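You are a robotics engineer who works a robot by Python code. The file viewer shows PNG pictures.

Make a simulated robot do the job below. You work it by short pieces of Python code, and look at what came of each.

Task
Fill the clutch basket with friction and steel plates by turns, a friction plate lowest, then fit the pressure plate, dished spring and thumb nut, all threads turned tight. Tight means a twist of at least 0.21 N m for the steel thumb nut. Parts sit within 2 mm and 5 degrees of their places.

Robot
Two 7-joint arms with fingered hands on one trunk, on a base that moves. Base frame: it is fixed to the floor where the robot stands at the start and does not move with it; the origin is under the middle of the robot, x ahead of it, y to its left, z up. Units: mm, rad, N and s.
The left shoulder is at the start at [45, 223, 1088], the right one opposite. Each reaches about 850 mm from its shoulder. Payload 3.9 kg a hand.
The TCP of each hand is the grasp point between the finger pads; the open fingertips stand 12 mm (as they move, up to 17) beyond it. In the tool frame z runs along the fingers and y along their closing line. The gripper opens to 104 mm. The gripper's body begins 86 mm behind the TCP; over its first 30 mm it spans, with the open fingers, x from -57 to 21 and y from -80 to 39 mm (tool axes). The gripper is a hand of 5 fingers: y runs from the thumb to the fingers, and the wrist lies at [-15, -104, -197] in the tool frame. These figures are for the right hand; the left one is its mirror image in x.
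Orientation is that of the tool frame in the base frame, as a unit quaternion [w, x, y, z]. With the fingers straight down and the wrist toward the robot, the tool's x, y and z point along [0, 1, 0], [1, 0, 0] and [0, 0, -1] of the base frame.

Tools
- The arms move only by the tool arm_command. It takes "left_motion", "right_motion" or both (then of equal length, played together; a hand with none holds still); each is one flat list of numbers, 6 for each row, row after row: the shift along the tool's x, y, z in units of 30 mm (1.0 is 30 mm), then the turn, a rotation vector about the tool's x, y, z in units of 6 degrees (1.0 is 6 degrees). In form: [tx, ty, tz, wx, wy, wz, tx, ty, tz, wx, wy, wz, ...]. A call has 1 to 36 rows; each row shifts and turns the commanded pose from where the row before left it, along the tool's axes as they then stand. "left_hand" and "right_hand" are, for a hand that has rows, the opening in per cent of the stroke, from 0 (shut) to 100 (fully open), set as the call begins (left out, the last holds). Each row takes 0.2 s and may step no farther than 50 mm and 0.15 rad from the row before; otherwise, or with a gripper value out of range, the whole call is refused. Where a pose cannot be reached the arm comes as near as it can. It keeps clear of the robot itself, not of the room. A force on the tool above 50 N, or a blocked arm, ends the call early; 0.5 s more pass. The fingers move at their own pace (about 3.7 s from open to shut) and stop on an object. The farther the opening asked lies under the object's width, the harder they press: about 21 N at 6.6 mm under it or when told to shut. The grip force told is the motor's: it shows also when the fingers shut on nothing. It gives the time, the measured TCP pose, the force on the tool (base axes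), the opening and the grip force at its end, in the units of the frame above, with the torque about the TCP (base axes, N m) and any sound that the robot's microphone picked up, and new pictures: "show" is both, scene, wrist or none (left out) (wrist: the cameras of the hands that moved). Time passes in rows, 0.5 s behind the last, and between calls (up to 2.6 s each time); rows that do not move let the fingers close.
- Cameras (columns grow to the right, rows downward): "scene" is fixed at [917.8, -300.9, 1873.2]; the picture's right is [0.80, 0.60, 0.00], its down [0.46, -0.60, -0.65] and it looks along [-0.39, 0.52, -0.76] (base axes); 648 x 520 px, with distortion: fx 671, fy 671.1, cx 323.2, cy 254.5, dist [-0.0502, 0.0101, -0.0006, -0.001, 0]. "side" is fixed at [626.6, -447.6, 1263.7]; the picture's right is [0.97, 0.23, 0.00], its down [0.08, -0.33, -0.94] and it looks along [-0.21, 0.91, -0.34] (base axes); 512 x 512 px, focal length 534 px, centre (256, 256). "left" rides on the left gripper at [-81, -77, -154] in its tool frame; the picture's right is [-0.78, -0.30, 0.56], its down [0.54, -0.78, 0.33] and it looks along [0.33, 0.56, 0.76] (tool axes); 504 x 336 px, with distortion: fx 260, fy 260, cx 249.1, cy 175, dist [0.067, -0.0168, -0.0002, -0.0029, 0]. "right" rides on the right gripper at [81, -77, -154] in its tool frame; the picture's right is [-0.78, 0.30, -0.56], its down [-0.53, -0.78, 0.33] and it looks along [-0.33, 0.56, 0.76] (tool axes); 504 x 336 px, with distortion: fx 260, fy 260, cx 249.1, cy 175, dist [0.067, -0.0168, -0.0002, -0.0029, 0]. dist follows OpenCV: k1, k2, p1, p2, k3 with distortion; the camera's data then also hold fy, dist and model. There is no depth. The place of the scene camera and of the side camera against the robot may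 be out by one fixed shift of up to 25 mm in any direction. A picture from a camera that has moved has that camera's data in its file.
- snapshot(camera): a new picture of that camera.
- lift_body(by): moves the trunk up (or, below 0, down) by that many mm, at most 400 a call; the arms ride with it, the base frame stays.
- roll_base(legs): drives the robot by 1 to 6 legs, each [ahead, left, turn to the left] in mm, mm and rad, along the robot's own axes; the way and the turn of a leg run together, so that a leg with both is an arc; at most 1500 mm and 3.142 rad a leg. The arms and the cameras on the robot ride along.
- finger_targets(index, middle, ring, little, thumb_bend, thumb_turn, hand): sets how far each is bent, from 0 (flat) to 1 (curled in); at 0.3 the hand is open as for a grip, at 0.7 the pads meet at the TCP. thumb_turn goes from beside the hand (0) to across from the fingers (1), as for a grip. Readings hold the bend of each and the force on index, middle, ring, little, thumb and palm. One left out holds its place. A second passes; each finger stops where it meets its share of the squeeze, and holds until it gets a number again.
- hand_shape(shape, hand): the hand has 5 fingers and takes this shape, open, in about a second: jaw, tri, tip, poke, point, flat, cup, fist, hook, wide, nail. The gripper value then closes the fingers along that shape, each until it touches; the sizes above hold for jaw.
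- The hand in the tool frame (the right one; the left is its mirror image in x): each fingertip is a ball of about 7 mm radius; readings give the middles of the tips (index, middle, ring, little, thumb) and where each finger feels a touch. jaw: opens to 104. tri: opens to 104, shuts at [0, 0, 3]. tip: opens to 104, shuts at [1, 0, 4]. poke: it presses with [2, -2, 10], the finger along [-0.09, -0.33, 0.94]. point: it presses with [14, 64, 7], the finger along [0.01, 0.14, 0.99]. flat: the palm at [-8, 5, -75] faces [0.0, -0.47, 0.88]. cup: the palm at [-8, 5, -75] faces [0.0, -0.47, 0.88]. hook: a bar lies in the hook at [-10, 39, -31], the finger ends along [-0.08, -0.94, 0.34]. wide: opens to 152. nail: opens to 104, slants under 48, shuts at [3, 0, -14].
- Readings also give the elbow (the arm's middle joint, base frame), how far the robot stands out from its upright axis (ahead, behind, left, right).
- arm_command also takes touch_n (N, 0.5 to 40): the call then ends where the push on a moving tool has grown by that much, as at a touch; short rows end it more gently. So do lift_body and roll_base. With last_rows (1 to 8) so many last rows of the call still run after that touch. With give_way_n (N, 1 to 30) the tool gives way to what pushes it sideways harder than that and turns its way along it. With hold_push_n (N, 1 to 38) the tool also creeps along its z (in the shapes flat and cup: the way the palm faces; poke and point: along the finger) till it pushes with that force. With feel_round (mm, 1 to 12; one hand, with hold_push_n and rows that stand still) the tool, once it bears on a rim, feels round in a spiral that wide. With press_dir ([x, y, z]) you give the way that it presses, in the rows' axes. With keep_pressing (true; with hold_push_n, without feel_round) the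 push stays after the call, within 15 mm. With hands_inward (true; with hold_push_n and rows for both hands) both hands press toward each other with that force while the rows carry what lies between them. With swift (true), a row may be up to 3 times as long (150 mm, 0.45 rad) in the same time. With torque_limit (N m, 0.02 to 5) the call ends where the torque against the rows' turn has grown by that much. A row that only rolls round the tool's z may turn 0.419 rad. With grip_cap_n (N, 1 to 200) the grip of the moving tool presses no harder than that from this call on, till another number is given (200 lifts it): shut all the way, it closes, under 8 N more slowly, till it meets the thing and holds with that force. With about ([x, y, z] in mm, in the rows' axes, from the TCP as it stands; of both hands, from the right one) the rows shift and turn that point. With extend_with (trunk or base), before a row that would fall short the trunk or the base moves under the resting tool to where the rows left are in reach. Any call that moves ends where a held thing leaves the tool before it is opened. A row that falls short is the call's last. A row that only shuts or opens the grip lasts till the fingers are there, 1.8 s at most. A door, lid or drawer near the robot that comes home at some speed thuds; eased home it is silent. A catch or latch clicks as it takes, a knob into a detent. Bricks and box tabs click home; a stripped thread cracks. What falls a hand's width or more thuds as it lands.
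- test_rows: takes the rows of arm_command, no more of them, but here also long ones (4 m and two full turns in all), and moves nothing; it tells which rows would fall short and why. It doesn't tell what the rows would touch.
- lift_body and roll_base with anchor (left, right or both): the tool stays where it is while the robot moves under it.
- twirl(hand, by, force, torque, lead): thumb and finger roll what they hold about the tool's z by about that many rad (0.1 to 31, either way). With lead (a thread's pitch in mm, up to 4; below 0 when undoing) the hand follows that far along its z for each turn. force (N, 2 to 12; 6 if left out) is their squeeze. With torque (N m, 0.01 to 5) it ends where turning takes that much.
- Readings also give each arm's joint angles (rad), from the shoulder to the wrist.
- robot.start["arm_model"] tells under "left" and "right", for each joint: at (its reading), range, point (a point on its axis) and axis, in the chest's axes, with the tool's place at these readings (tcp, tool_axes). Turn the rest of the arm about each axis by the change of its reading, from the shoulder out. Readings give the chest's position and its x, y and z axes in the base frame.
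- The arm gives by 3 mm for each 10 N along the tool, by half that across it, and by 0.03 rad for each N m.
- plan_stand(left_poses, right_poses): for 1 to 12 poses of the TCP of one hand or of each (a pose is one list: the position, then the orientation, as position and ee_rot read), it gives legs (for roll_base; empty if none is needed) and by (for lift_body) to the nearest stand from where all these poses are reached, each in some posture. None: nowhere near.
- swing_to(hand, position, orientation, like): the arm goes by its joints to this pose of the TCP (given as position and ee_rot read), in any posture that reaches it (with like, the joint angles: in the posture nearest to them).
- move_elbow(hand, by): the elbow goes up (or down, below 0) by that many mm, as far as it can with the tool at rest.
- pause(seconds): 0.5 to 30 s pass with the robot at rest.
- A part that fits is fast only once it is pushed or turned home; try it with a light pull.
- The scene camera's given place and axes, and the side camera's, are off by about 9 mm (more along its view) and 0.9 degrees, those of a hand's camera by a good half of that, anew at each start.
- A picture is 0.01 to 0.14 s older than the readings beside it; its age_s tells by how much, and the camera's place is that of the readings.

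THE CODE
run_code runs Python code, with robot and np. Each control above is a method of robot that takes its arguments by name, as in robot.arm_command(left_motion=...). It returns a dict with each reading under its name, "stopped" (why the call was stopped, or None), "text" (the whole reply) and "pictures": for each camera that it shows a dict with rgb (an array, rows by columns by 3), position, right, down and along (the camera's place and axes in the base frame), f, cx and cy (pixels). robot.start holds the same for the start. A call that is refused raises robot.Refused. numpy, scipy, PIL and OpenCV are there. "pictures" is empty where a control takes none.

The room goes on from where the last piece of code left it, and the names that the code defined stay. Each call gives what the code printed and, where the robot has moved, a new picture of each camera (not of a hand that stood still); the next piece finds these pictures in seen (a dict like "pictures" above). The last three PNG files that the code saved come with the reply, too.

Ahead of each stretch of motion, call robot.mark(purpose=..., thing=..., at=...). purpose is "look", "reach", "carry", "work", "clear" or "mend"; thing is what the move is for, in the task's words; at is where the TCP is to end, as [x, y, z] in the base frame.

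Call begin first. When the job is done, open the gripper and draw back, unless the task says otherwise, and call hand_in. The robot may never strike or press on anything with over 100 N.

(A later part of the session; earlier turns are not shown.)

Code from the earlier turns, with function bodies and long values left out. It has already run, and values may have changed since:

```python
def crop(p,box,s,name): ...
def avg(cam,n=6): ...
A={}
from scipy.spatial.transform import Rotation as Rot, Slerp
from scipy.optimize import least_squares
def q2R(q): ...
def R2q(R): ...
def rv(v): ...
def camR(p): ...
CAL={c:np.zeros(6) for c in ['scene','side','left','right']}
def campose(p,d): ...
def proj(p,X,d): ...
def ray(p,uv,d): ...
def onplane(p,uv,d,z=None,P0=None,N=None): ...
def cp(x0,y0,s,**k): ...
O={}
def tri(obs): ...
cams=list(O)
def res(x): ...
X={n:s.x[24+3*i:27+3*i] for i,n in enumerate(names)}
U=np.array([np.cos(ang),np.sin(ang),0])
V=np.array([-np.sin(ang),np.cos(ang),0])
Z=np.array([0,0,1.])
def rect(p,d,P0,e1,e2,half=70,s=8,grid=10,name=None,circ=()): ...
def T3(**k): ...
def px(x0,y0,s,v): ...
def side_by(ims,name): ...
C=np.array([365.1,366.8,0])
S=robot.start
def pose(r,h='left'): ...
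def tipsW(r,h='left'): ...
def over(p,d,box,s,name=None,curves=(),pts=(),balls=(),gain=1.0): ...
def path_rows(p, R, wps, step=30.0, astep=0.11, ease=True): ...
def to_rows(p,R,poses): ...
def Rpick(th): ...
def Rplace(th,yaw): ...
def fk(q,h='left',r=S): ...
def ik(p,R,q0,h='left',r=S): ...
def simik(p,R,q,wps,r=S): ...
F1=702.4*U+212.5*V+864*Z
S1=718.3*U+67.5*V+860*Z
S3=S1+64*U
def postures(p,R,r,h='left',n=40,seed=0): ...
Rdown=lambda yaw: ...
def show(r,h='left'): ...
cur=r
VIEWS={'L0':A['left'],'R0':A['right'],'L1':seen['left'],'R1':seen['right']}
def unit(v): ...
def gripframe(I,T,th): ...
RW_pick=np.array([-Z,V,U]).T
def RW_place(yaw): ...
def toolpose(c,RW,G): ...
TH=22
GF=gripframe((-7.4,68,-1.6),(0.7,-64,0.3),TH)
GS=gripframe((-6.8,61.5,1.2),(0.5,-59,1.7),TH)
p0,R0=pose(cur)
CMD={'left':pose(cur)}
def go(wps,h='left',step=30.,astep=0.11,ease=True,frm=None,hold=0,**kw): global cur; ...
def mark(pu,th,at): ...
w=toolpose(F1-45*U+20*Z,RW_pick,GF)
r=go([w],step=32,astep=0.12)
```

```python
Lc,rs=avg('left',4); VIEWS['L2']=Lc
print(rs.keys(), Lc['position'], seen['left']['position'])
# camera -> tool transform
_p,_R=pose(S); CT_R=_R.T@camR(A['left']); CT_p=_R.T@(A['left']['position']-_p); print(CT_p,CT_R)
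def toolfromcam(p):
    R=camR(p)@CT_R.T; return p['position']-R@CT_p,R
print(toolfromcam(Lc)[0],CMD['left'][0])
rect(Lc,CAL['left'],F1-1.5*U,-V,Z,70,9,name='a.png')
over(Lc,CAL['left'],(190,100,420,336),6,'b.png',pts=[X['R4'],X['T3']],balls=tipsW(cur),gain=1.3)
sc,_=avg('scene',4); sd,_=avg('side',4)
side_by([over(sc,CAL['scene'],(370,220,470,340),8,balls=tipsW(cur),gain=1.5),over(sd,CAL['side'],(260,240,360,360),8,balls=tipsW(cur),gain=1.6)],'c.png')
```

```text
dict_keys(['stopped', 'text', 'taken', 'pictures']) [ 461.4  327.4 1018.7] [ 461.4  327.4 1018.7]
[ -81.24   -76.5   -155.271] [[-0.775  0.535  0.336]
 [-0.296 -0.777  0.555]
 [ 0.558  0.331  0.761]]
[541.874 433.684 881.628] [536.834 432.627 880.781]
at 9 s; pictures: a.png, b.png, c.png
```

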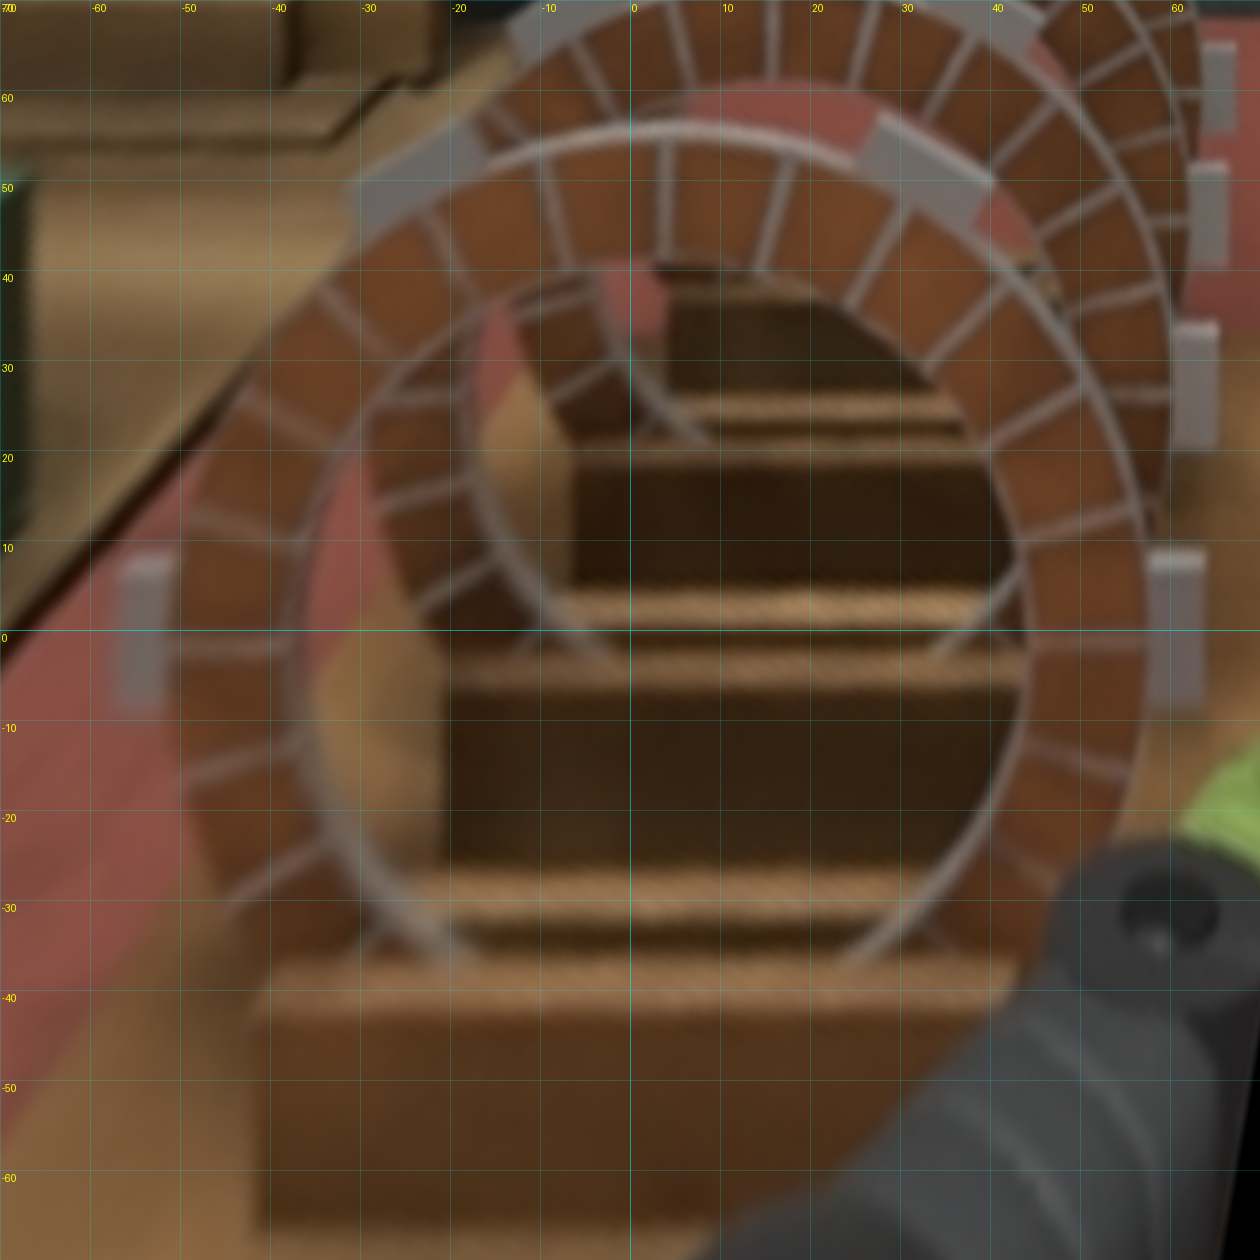

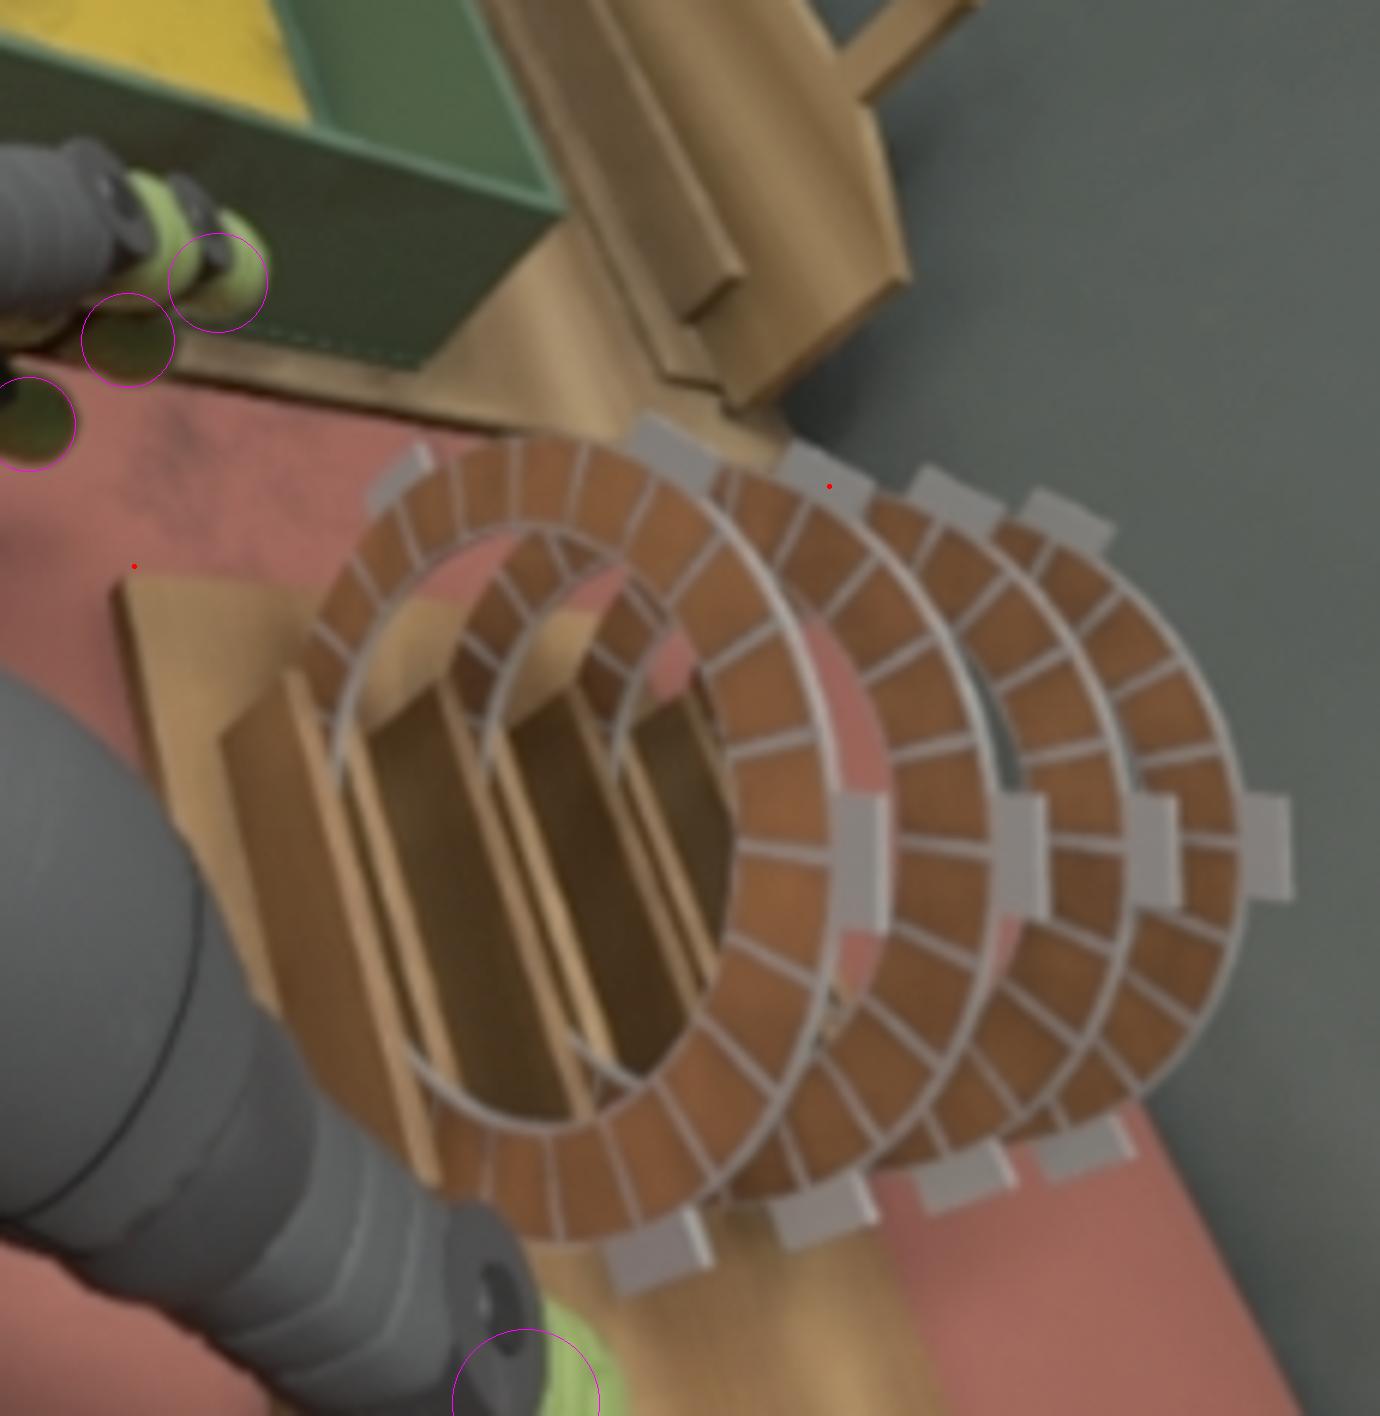

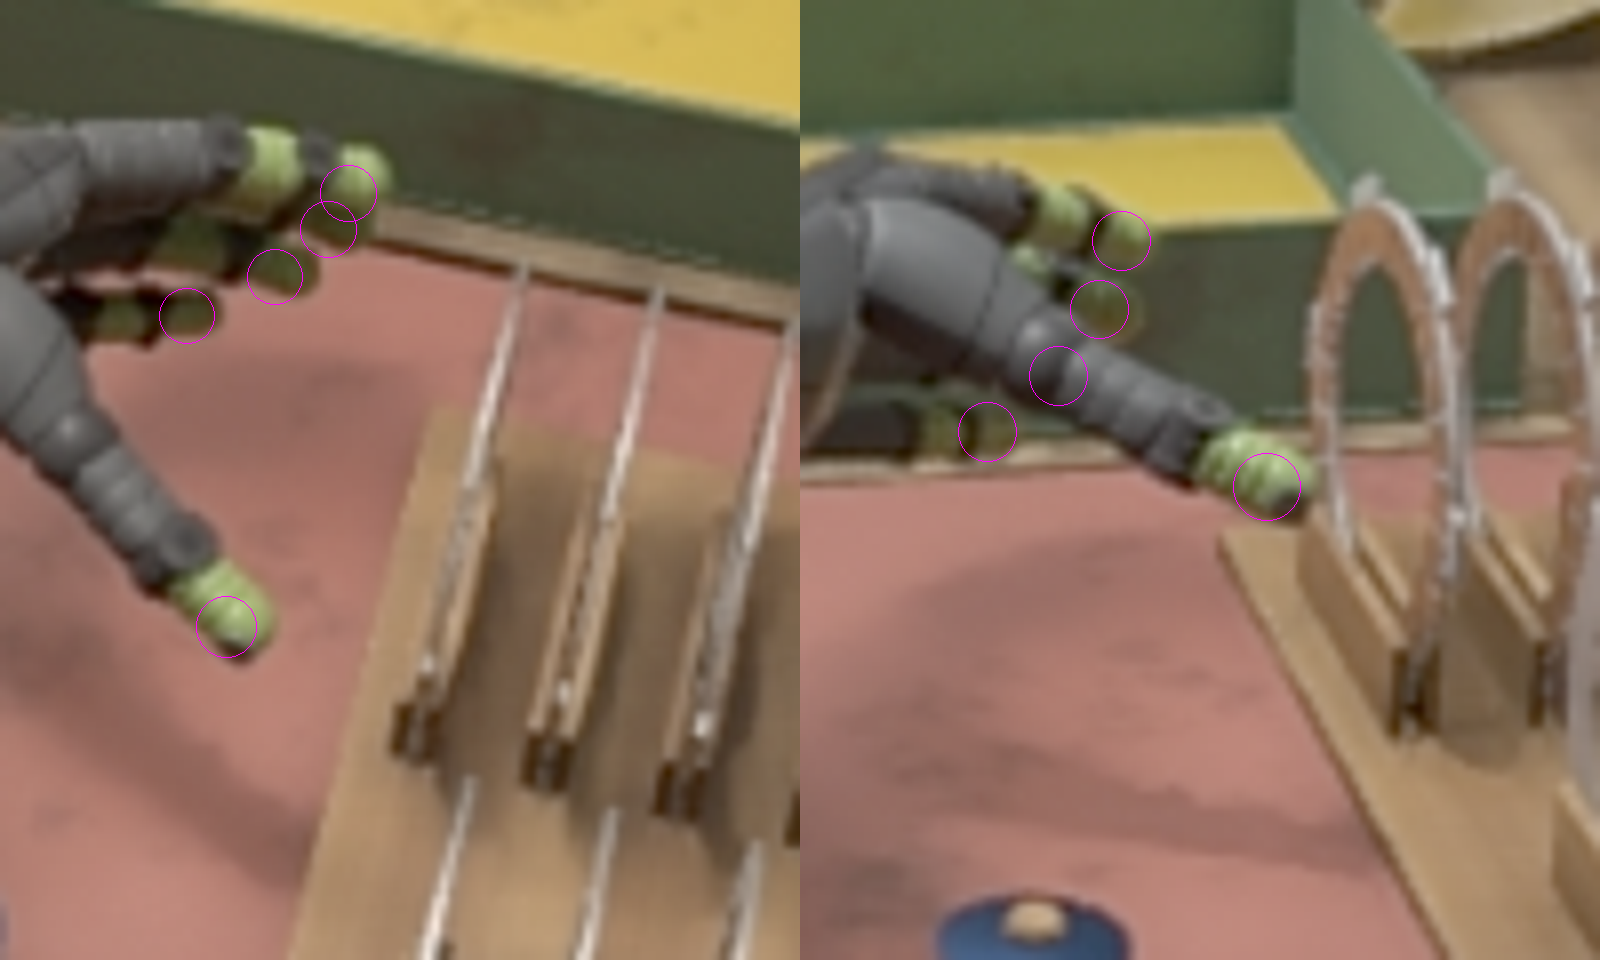

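```python
cur=robot.pause(seconds=0.5); show(cur); RD={'L2':cur,'L0':S}
crop(Lc,(0,0,380,260),4,'a.png')
crop(A['scene'],(270,120,570,280),5,'b.png')
over(A['side'],CAL['side'],(220,200,420,340),8,'c.png',gain=1.6)
```

```text
t 9.5 stop None
  position [538.7, 433.3, 881.1]
  ee_rot [0.554, -0.172, 0.81, 0.082]
  wrist_force [-0.2, 0.1, 0.0]
  ft_torque [-0.02, 0.01, 0.01]
  gripper_width 125.2
  finger_force 0.0
  bend [0.21, 0.2, 0.22, 0.28, 0.18, 0.98]
  finger forces [0.1, 0.0, 0.1, 0.0, 0.1, 0.0]
  fingertips [[-7.7, 71.4, -3.2], [11.2, 76.3, 0.1], [28.5, 69.9, -5.0], [44.3, 59.1, -19.9], [0.6, -67.1, -2.1]]
  joint angles [0.232, 0.202, -0.066, 1.618, -0.895, -1.25, 2.557]
  elbow [102.4, 288.3, 893.6]
  * left_mean force [0.13, 0.03, -0.07]
  * right_mean force [0.12, 0.27, 0.33]
at 9 s; pictures: scene, side, a.png, b.png, c.png
```

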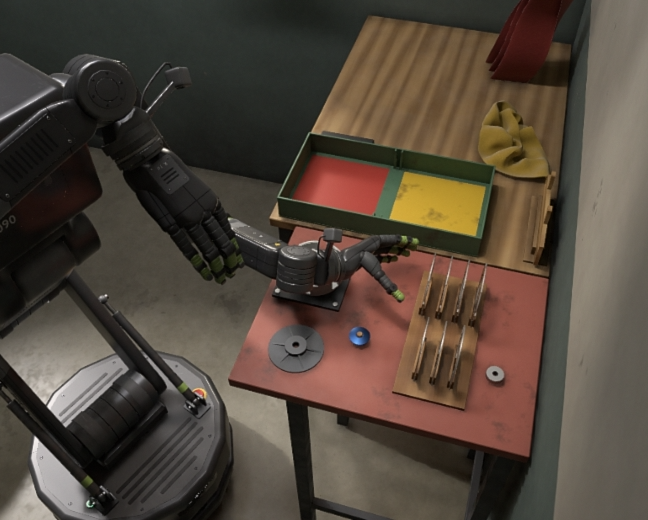

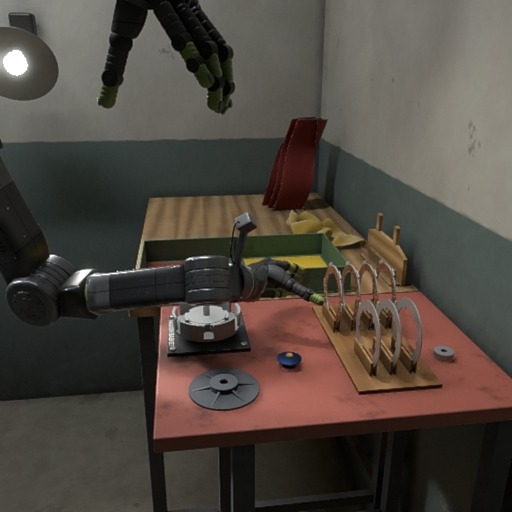

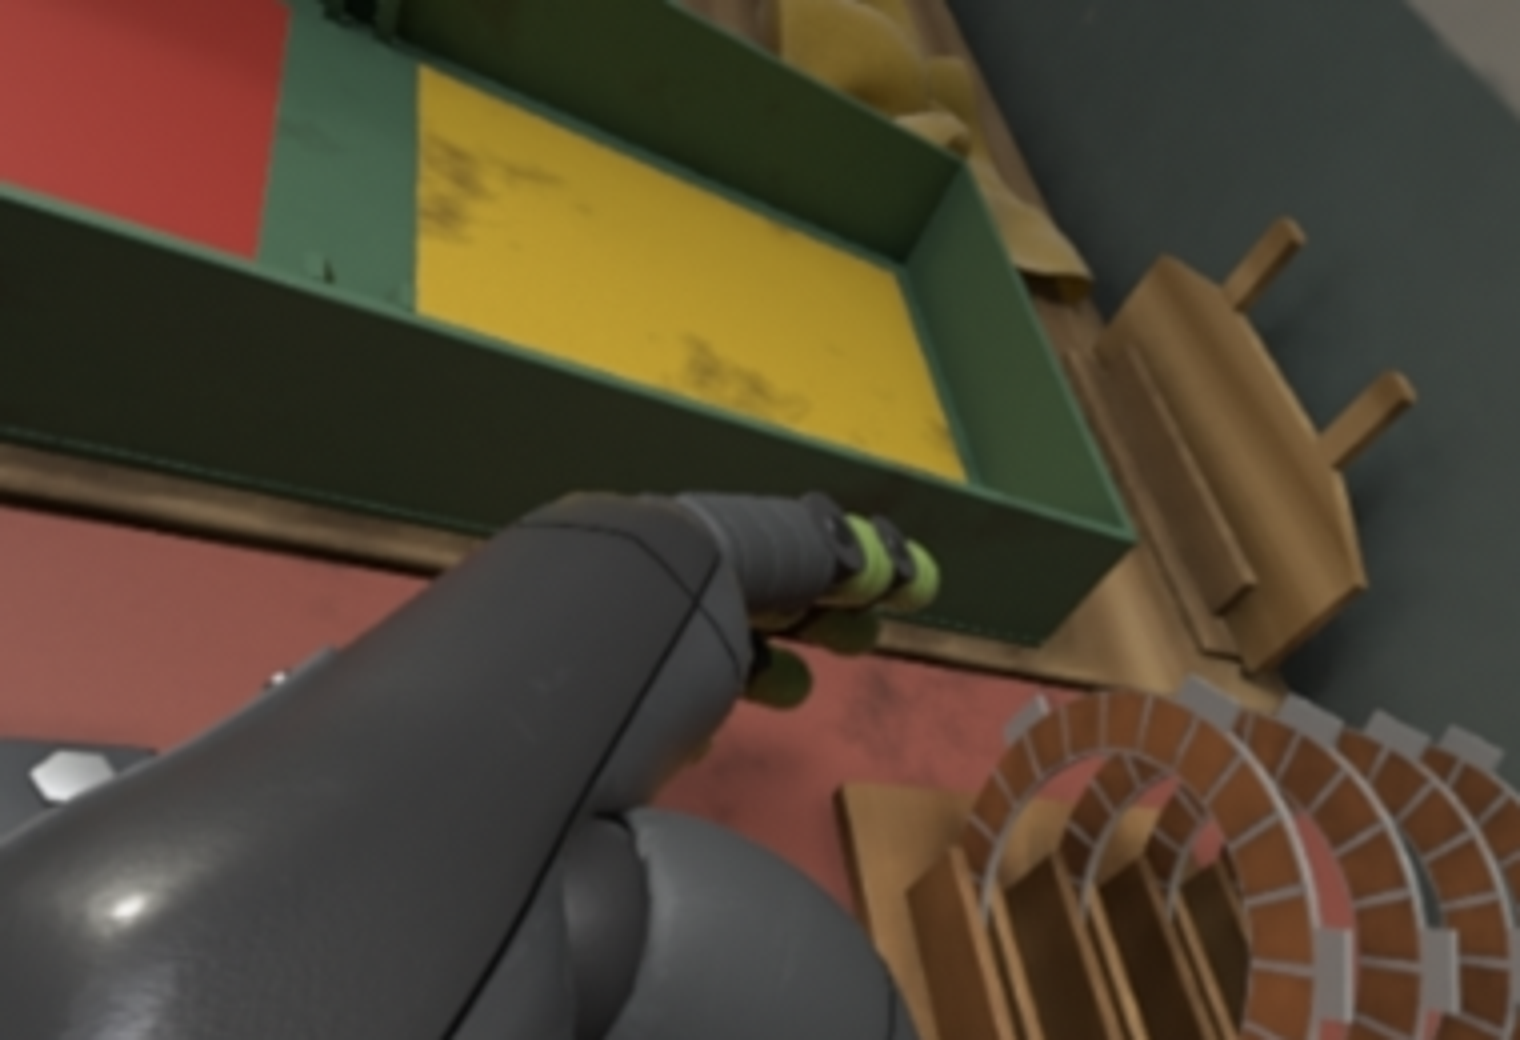

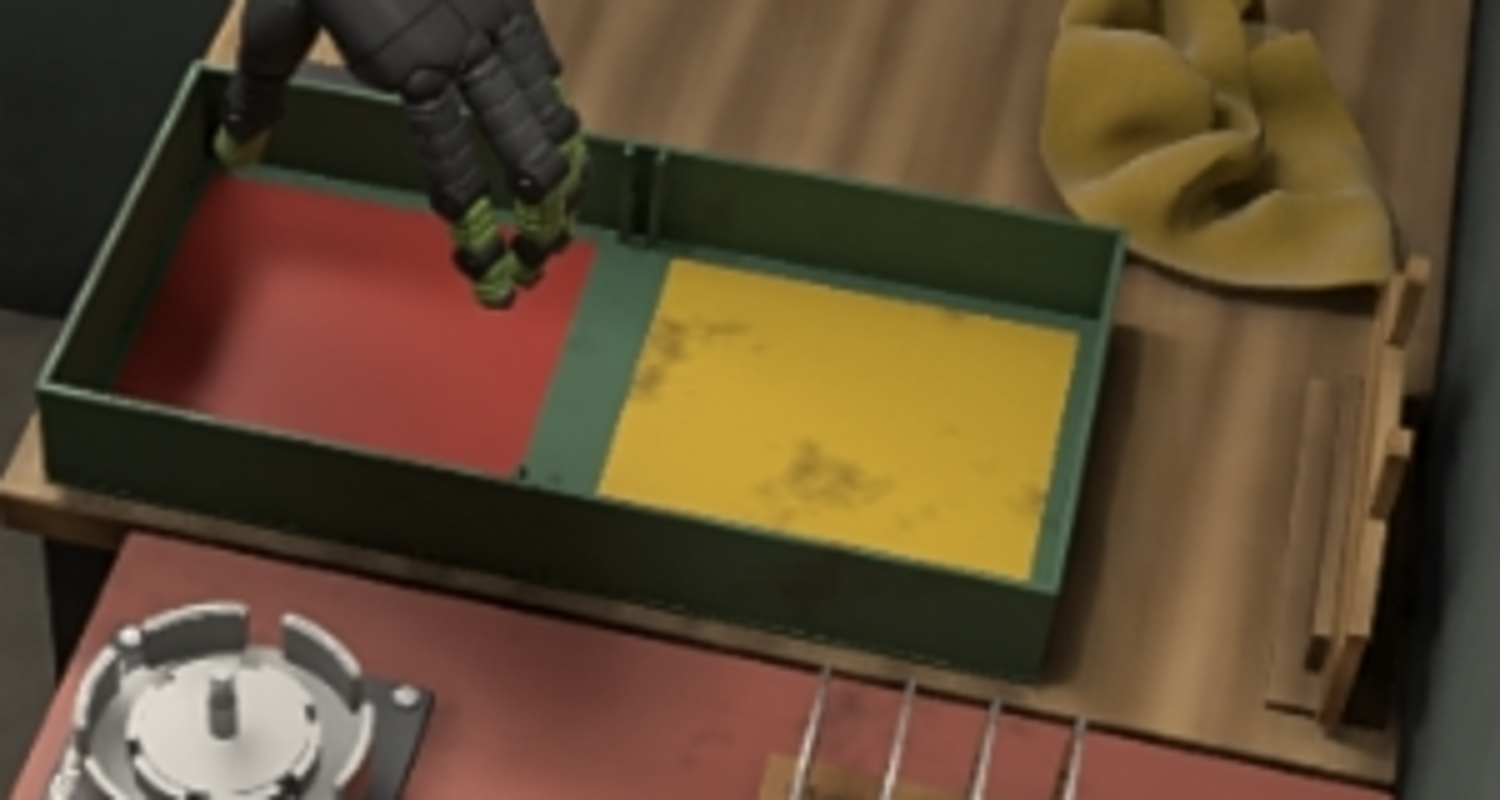

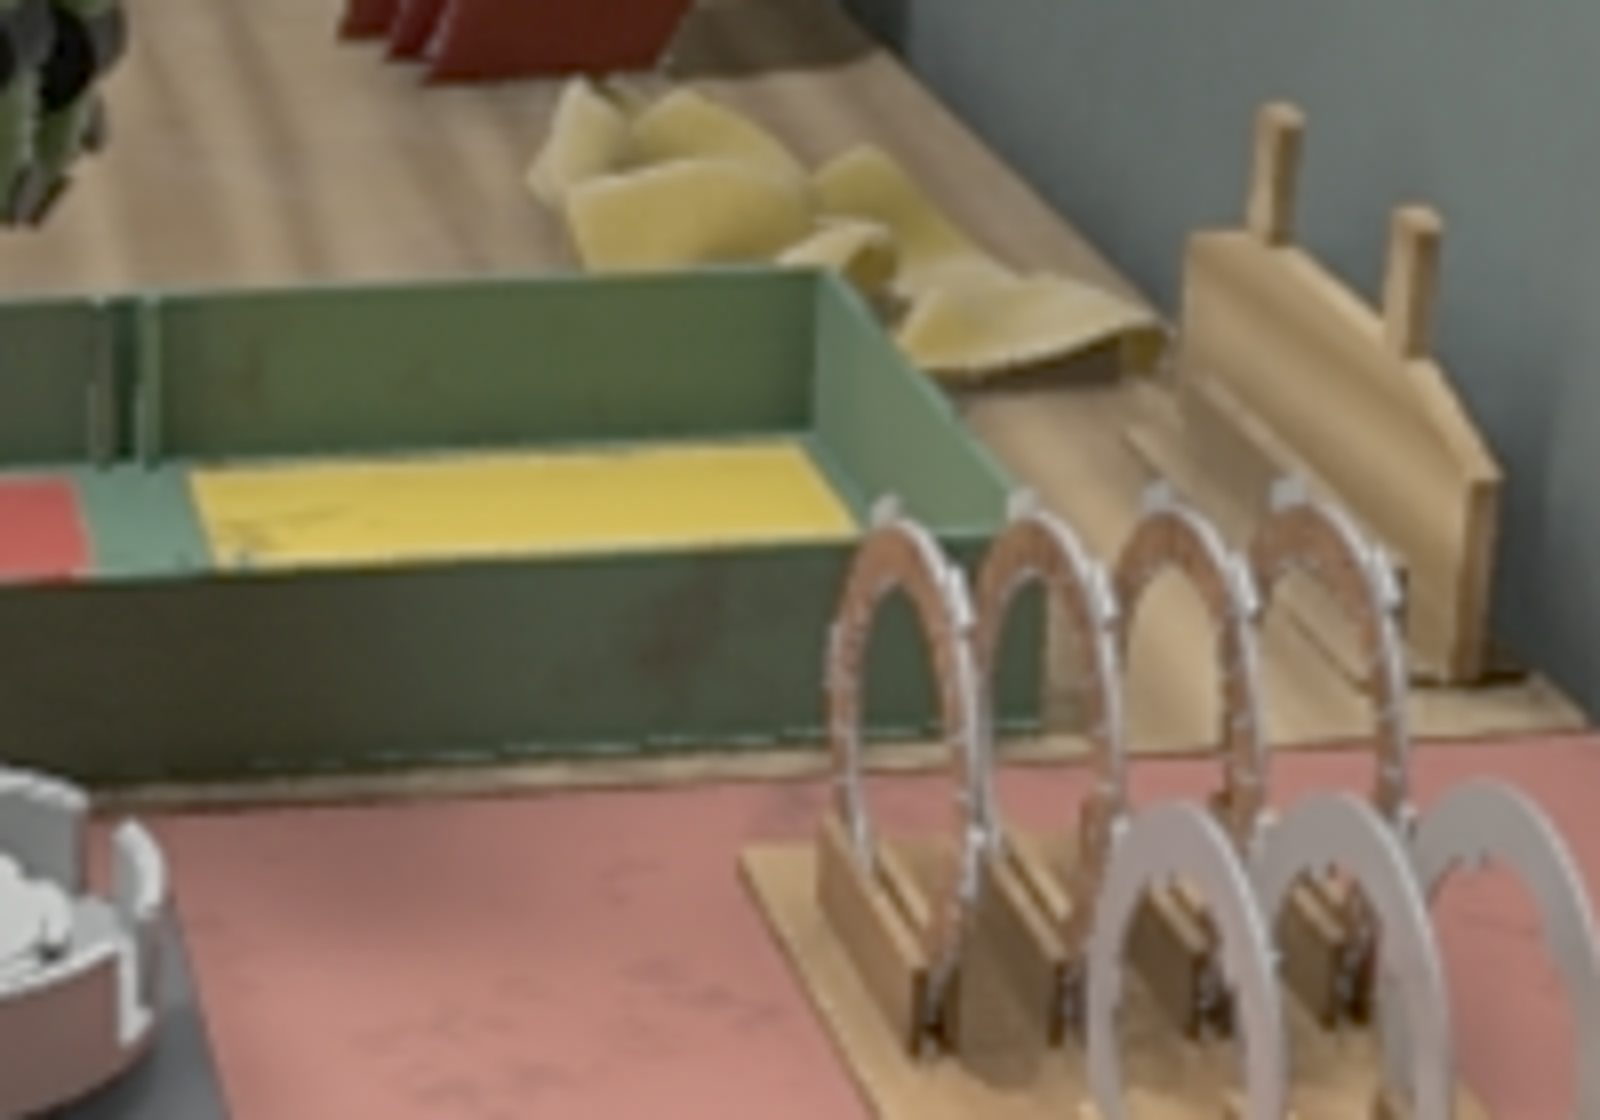

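```python
Lc2,_=avg('left',2); print(toolfromcam(Lc2)[0],Lc2['position'],np.abs(Lc2['f64']-Lc['f64']).mean())
_p,_R=pose(cur); print(_R.T@(Lc2['position']-_p), _R.T@camR(Lc2))
print(fk(np.array(cur['left_joint angles']),r=cur)[0],cur['chest position'],cur['chest axes'])
VIEWS['scene']=A['scene'];VIEWS['side']=A['side']
OB={'scene':dict(O['scene']),'side':dict(O['side']),'L0':dict(O['left']),'R0':dict(O['right'])}
OB['scene'].update(cp(270,120,5,Y1=(672,259),Y2=(1079,333),Rd=(597,242),G1=(1059,596),G3=(1128,232),D1=(1419,262),D2=(1402,436)))
OB['side'].update(cp(220,200,8,Y1=(186,475),Y2=(800,444),Rd=(75,480),G3=(828,262),D1=(1283,111),D2=(1418,215),W1=(815,898),W2=(820,817),W3=(914,968),ta=(886,497),td=(1291,481)))
OB['L2']={**cp(0,0,4,Y1=(419,63),Y2=(893,269),Rd=(290,9),G1=(1136,541),G3=(966,157),D1=(1294,228),D2=(1405,384),B3=(74,774)),
 **cp(190,100,6,R4=(124,575),W1=(220,738),W2=(284,673),W3=(421,1184),ta=(684,432),tb=(882,862),tc=(393,468),td=(1075,504),te=(1291,846))}
OB['L0'].update(cp(200,20,7,W1=(535,1130),W2=(503,1104),W3=(692,871),ta=(329,929),tb=(491,726),tc=(377,1105),td=(125,757),te=(262,574),G1=(38,1191)))
OB['scene'].update(cp(370,220,8,I2=(360,173),T2_=(235,617)))
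OB['side'].update(cp(260,240,8,I2=(1127-800,236),T2_=(1277-800,486)))
OB['L2'].update(cp(190,100,6,I2=(222,262),T2_=(540,1398)))
OB['side'].update(cp(90,100,8,RT0=(219,866))); OB['scene'].update(cp(300,80,8,LT0=(147,562),LI0=(546,789)))
OB['R0'].update(cp(180,100,6,RT0=(256,1284)))
TIP={'I2':('L2',0),'T2_':('L2',4),'LT0':('L0',4),'LI0':('L0',0),'RT0':('R0',4)}
RD['R0']=S
def hand(v): return {'L':'left','R':'right'}.get(v[0],v)
def BA():
    global X,DV
    names=sorted({n for c in OB for n in OB[c]}); hv=[v for v in OB if v[0] in 'LR']
    X0={n:X[n] if n in X else tri([(VIEWS[c],OB[c][n],CAL[hand(c)]) for c in OB if n in OB[c]]) for n in names}
    k=24+6*len(hv)
    def un(x): return {c:x[6*i:6*i+6] for i,c in enumerate(cams)},{v:x[24+6*i:30+6*i] for i,v in enumerate(hv)},{n:x[k+3*i:k+3*i+3] for i,n in enumerate(names)}
    def res(x):
        cal,dv,Xx=un(x); r=[]
        for c in cams:
            s=(15,0.012) if c in('scene','side') else (3.5,0.006); r+=list(cal[c][:3]/s[0])+list(cal[c][3:]/s[1])
        for v in hv: r+=list(dv[v][:3]/1.3)+list(dv[v][3:]/0.003)
        for v in OB:
            d=cal[hand(v)]+dv.get(v,0); ns=list(OB[v])
            r+=list(((proj(VIEWS[v],np.array([Xx[n] for n in ns]),d)-np.array([OB[v][n] for n in ns]))/np.array([(1.2 if v in hv else .5) if n in TIP else .35 for n in ns])[:,None]).ravel())
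        for g in (['T1','T2','T3','T4'],['B1','B2','B3','B4'],['R1','R2','R4','W1'],['Y1','Y2','Rd'],['W2','W3']):
            z=np.array([Xx[n][2] for n in g]); r+=list((z-z.mean())/0.3)
        for n,(v,i) in TIP.items():
            q=tipsW(RD[v],hand(v))[i]; r+=list((Xx[n]-q)/1.8)
        return np.array(r)
    s=least_squares(res,np.r_[np.concatenate([CAL[c] for c in cams]),np.zeros(6*len(hv)),np.concatenate([X0[n] for n in names])],x_scale='jac',loss='soft_l1',f_scale=2)
    cal,DV,X=un(s.x); CAL.update(cal)
    for c in cams: print(c,CAL[c][:3],np.degrees(CAL[c][3:]))
    for v in hv: print(v,DV[v][:3],np.degrees(DV[v][3:]))
    for n in names: print(n,X[n].round(1),(X[n]@np.array([U,V]).T).round(1),' '.join(str(np.round(proj(VIEWS[v],X[n],CAL[hand(v)]+DV.get(v,0))[0]-OB[v][n],1)) for v in OB if n in OB[v]))
    for n,(v,i) in TIP.items(): print(n,X[n]-tipsW(RD[v],hand(v))[i])
    print(s.cost)
BA()
```

```text
[541.043 433.625 881.128] [ 460.7  327.5 1018.4] 7.500464537666919
[ -81.831  -77.204 -153.206] [[-0.777  0.533  0.335]
 [-0.294 -0.778  0.556]
 [ 0.557  0.333  0.761]]
[538.033 431.941 882.066] [-23.0, 1.0, 1203.3] [[0.9998, 0.0, -0.0219], [0.0, 1.0, -0.0011], [0.0219, 0.0011, 0.9998]]
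scene [ 6.233 -3.674 -1.325] [-0.126 -1.194  0.129]
side [15.541 -1.882 -0.665] [-0.336  0.08  -0.189]
left [-1.579 -0.833  1.168] [-0.084  0.867 -0.087]
right [-2.746  0.479  1.829] [0.018 0.137 0.129]
L0 [ 0.439 -0.166 -0.209] [ 0.023  0.117 -0.025]
R0 [-0.356  0.066  0.245] [0.005 0.034 0.032]
L2 [-0.666  0.052  0.371] [-0.044  0.024  0.004]
B1 [330.4 286.1 809.9] [411.4 147.6] [-0.1  0.2] [-0.2 -0.1] [-0.1 -0. ]
B2 [443.  329.6 809.9] [532.1 147.5] [0.1 0.1] [0.2 0. ] [0.1 0.2]
B3 [399.5 442.6 809.9] [532.3 268.7] [ 0.2 -0. ] [-0.1  0.1] [-0.   0.1]
B4 [286.3 398.5 809.7] [410.8 268.4] [-0.2  0.2] [ 1.3 -0.6] [0.2 0.1]
D1 [653.7 813.7 918.8] [903.3 523.1] [0.2 0.7] [-0.1  0.1] [-0.  -0.5]
D2 [691.9 714.2 919.6] [903.  416.5] [-0.1  0.4] [ 0.3 -0. ] [-0.1 -0.4]
G1 [603.3 614.5 856.1] [784.4 355.4] [-0.  -0.4] [-0.  -0.1] [-0.1  0.2]
G3 [519.7 828.3 857.1] [783.6 585. ] [-0.2 -0.7] [-0.2  0. ] [0.2 0.4]
I2 [511.7 500.8 886. ] [657.9 282.4] [0.1 0.6] [-0.  -0.3] [-0.6 -0.1]
LI0 [ 440.5  431.2 1068.5] [566.4 243.2] [ 0. -0.]
LT0 [ 323.6  438.2 1069.1] [459.9 292. ] [ 0. -0.]
PP [442.1 208.2 813. ] [487.5  34.7] [ 0.1 -0.1] [-0.1  0.1] [-0.1 -0.2] [-0.   0.2]
R1 [640.  239.5 806.3] [683.3  -7.6] [ 0.2 -0.2] [ 0.1 -0.1] [0.2 0.1] [0.1 0.2]
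R2 [761.3 286.7 806.4] [813.4  -7.3] [ 0.2 -0.4] [ 0.1 -0. ] [0.1 0.4]
R4 [535.6 509.2 806.3] [683.2 281.6] [-0.4  0.4] [-0.1 -0.5] [-0.5  0. ] [0.  0.1]
RT0 [ 373.8   58.3 1114.9] [369.6 -80.5] [-0.3  0.1] [-0.3 -0.7]
Rd [303.1 728.1 802.1] [545.4 569.6] [0.2 0.6] [-0.4  0.1] [ 0.2 -0.3]
T1 [383.2  82.5 797.1] [387.2 -61.3] [-0.5  0.2] [ 0.2 -0.1] [-0.1 -0.1]
T2 [892.8 278.2 797.1] [933.  -62.6] [-0.2  0.1] [ 0.1 -0. ] [-0.  -0.6]
T2_ [562.5 370.  885.2] [658.1 142.1] [0.5 0.1] [-0.4 -0.2] [-0.5  0.4]
T3 [749.3 650.9 797.2] [933.7 336.7] [-0.1 -0.3] [0.2 0.4]
T4 [239.5 453.9 797.1] [387.2 336.9] [ 0.1 -0.1] [-0.   0.2]
W1 [558.5 483.8 806.5] [695.4 249.7] [0.4 0.7] [0.5 0. ] [-0.  -0.4]
W2 [557.7 483.1 829.6] [694.5 249.4] [-0. -0.] [-0.2 -0.1] [-0.1  0.1]
W3 [586.7 409.6 829.6] [695.  170.4] [-0.1  0.1] [-0.1 -0.5] [-0.1 -0.1]
Y1 [336.2 741.5 802.1] [581.1 570.2] [ 0.  -0.2] [ 0.2 -0.1] [-0.2  0.1]
Y2 [514.3 812.6 802.1] [772.9 572.2] [ 0.1 -0.3] [-0.6 -0.1] [0.1 0.5]
nut [770.6 377.7 813.4] [855.   74.2] [0.1 0.1] [-0.2  0. ] [ 0.  -0.1]
peg [525.5 297.2 818.8] [597.4  87.6] [ 0.1 -0.2] [-0.1  0.2] [-0.1 -0.2] [-0.  0.]
stud [365.1 364.3 872.4] [472. 208.] [-0.1 -0.3] [-0.2  0.3] [-0.1 -0.2]
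ta [569.6 477.3 914.3] [703.5 239.7] [0.  0.1] [0.2 0.3] [ 0.2 -0. ]
tb [591.5 422.1 913.8] [703.9 180.2] [0.  0.2] [0.1 0. ]
tc [556.2 502.8 863.6] [700.1 268.3] [0.1 0.1] [ 0.1 -0. ]
td [660.1 513.  913.8] [800.7 240.3] [-0.  -0.2] [-0.1  0.1] [-0.   0.2]
te [682.4 457.  914.2] [801.3 180. ] [ 0.  -0.2] [-0.1 -0. ]
I2 [-0.323  0.886  0.713]
T2_ [ 1.035 -0.257 -0.034]
LT0 [ 0.11  -0.158 -0.225]
LI0 [-0.181 -0.213 -0.084]
RT0 [ 0.172 -0.059  1.712]
50.4827692308983
at 9 s; pictures: none, as the robot has not moved
```

```python
w=(CMD['left'][0]+44.3*U-3*V-22.8*Z,CMD['left'][1]); w1=(w[0]-14*U+2*Z,w[1])
mark('reach','friction plate',w[0])
r=go([w1,w],step=8,touch_n=4,hold=1); show(r)
def look(n=3):
    global Lc,sc,sd
    Lc,_=avg('left',n); sc,_=avg('scene',n); sd,_=avg('side',n)
look()
F1=702.3*U+209.8*V+862.3*Z
rect(Lc,CAL['left'],F1-1.5*U,-V,Z,80,8,name='a.png')
side_by([over(sc,CAL['scene'],(390,230,470,330),10,balls=tipsW(cur)[[0,4]],gain=1.5),over(sd,CAL['side'],(290,250,370,350),10,balls=tipsW(cur)[[0,4]],gain=1.6)],'c.png')
UVZ=np.array([U,V,Z]).T
print(tipsW(cur)@UVZ)
```

```text
t 12.1 stop None pos [583.1 447.6 859.2] err [3.868 1.787 1.219] deg [ 0.27 -0.    0.04] F [0.5, 0.6, -0.6] elbow [138.8, 286.4, 906.5]
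  * left joints allow a turn about the tool's z of [4.014, -3.84]
t 12.1 stop None
  position [583.1, 447.6, 859.2]
  ee_rot [0.554, -0.172, 0.81, 0.082]
  wrist_force [0.5, 0.6, -0.6]
  ft_torque [0.0, 0.0, 0.01]
  gripper_width 125.2
  finger_force 0.5
  bend [0.21, 0.2, 0.22, 0.28, 0.18, 0.98]
  finger forces [0.0, 0.1, 0.0, 0.0, 0.1, 0.1]
  fingertips [[-7.7, 71.4, -3.2], [11.2, 76.3, 0.1], [28.5, 69.9, -5.0], [44.3, 59.1, -19.9], [0.6, -67.1, -2.1]]
  joint angles [0.356, 0.199, -0.068, 1.372, -0.923, -1.155, 2.648]
  elbow [138.8, 286.4, 906.5]
  * left joints allow a turn about the tool's z of [4.014, -3.84]
[[704.486 278.818 863.399]
 [700.461 282.585 844.38 ]
 [689.352 275.263 830.623]
 [669.752 263.754 822.158]
 [703.836 140.067 863.303]]
at 12 s; pictures: scene, left, side, a.png, c.png
```

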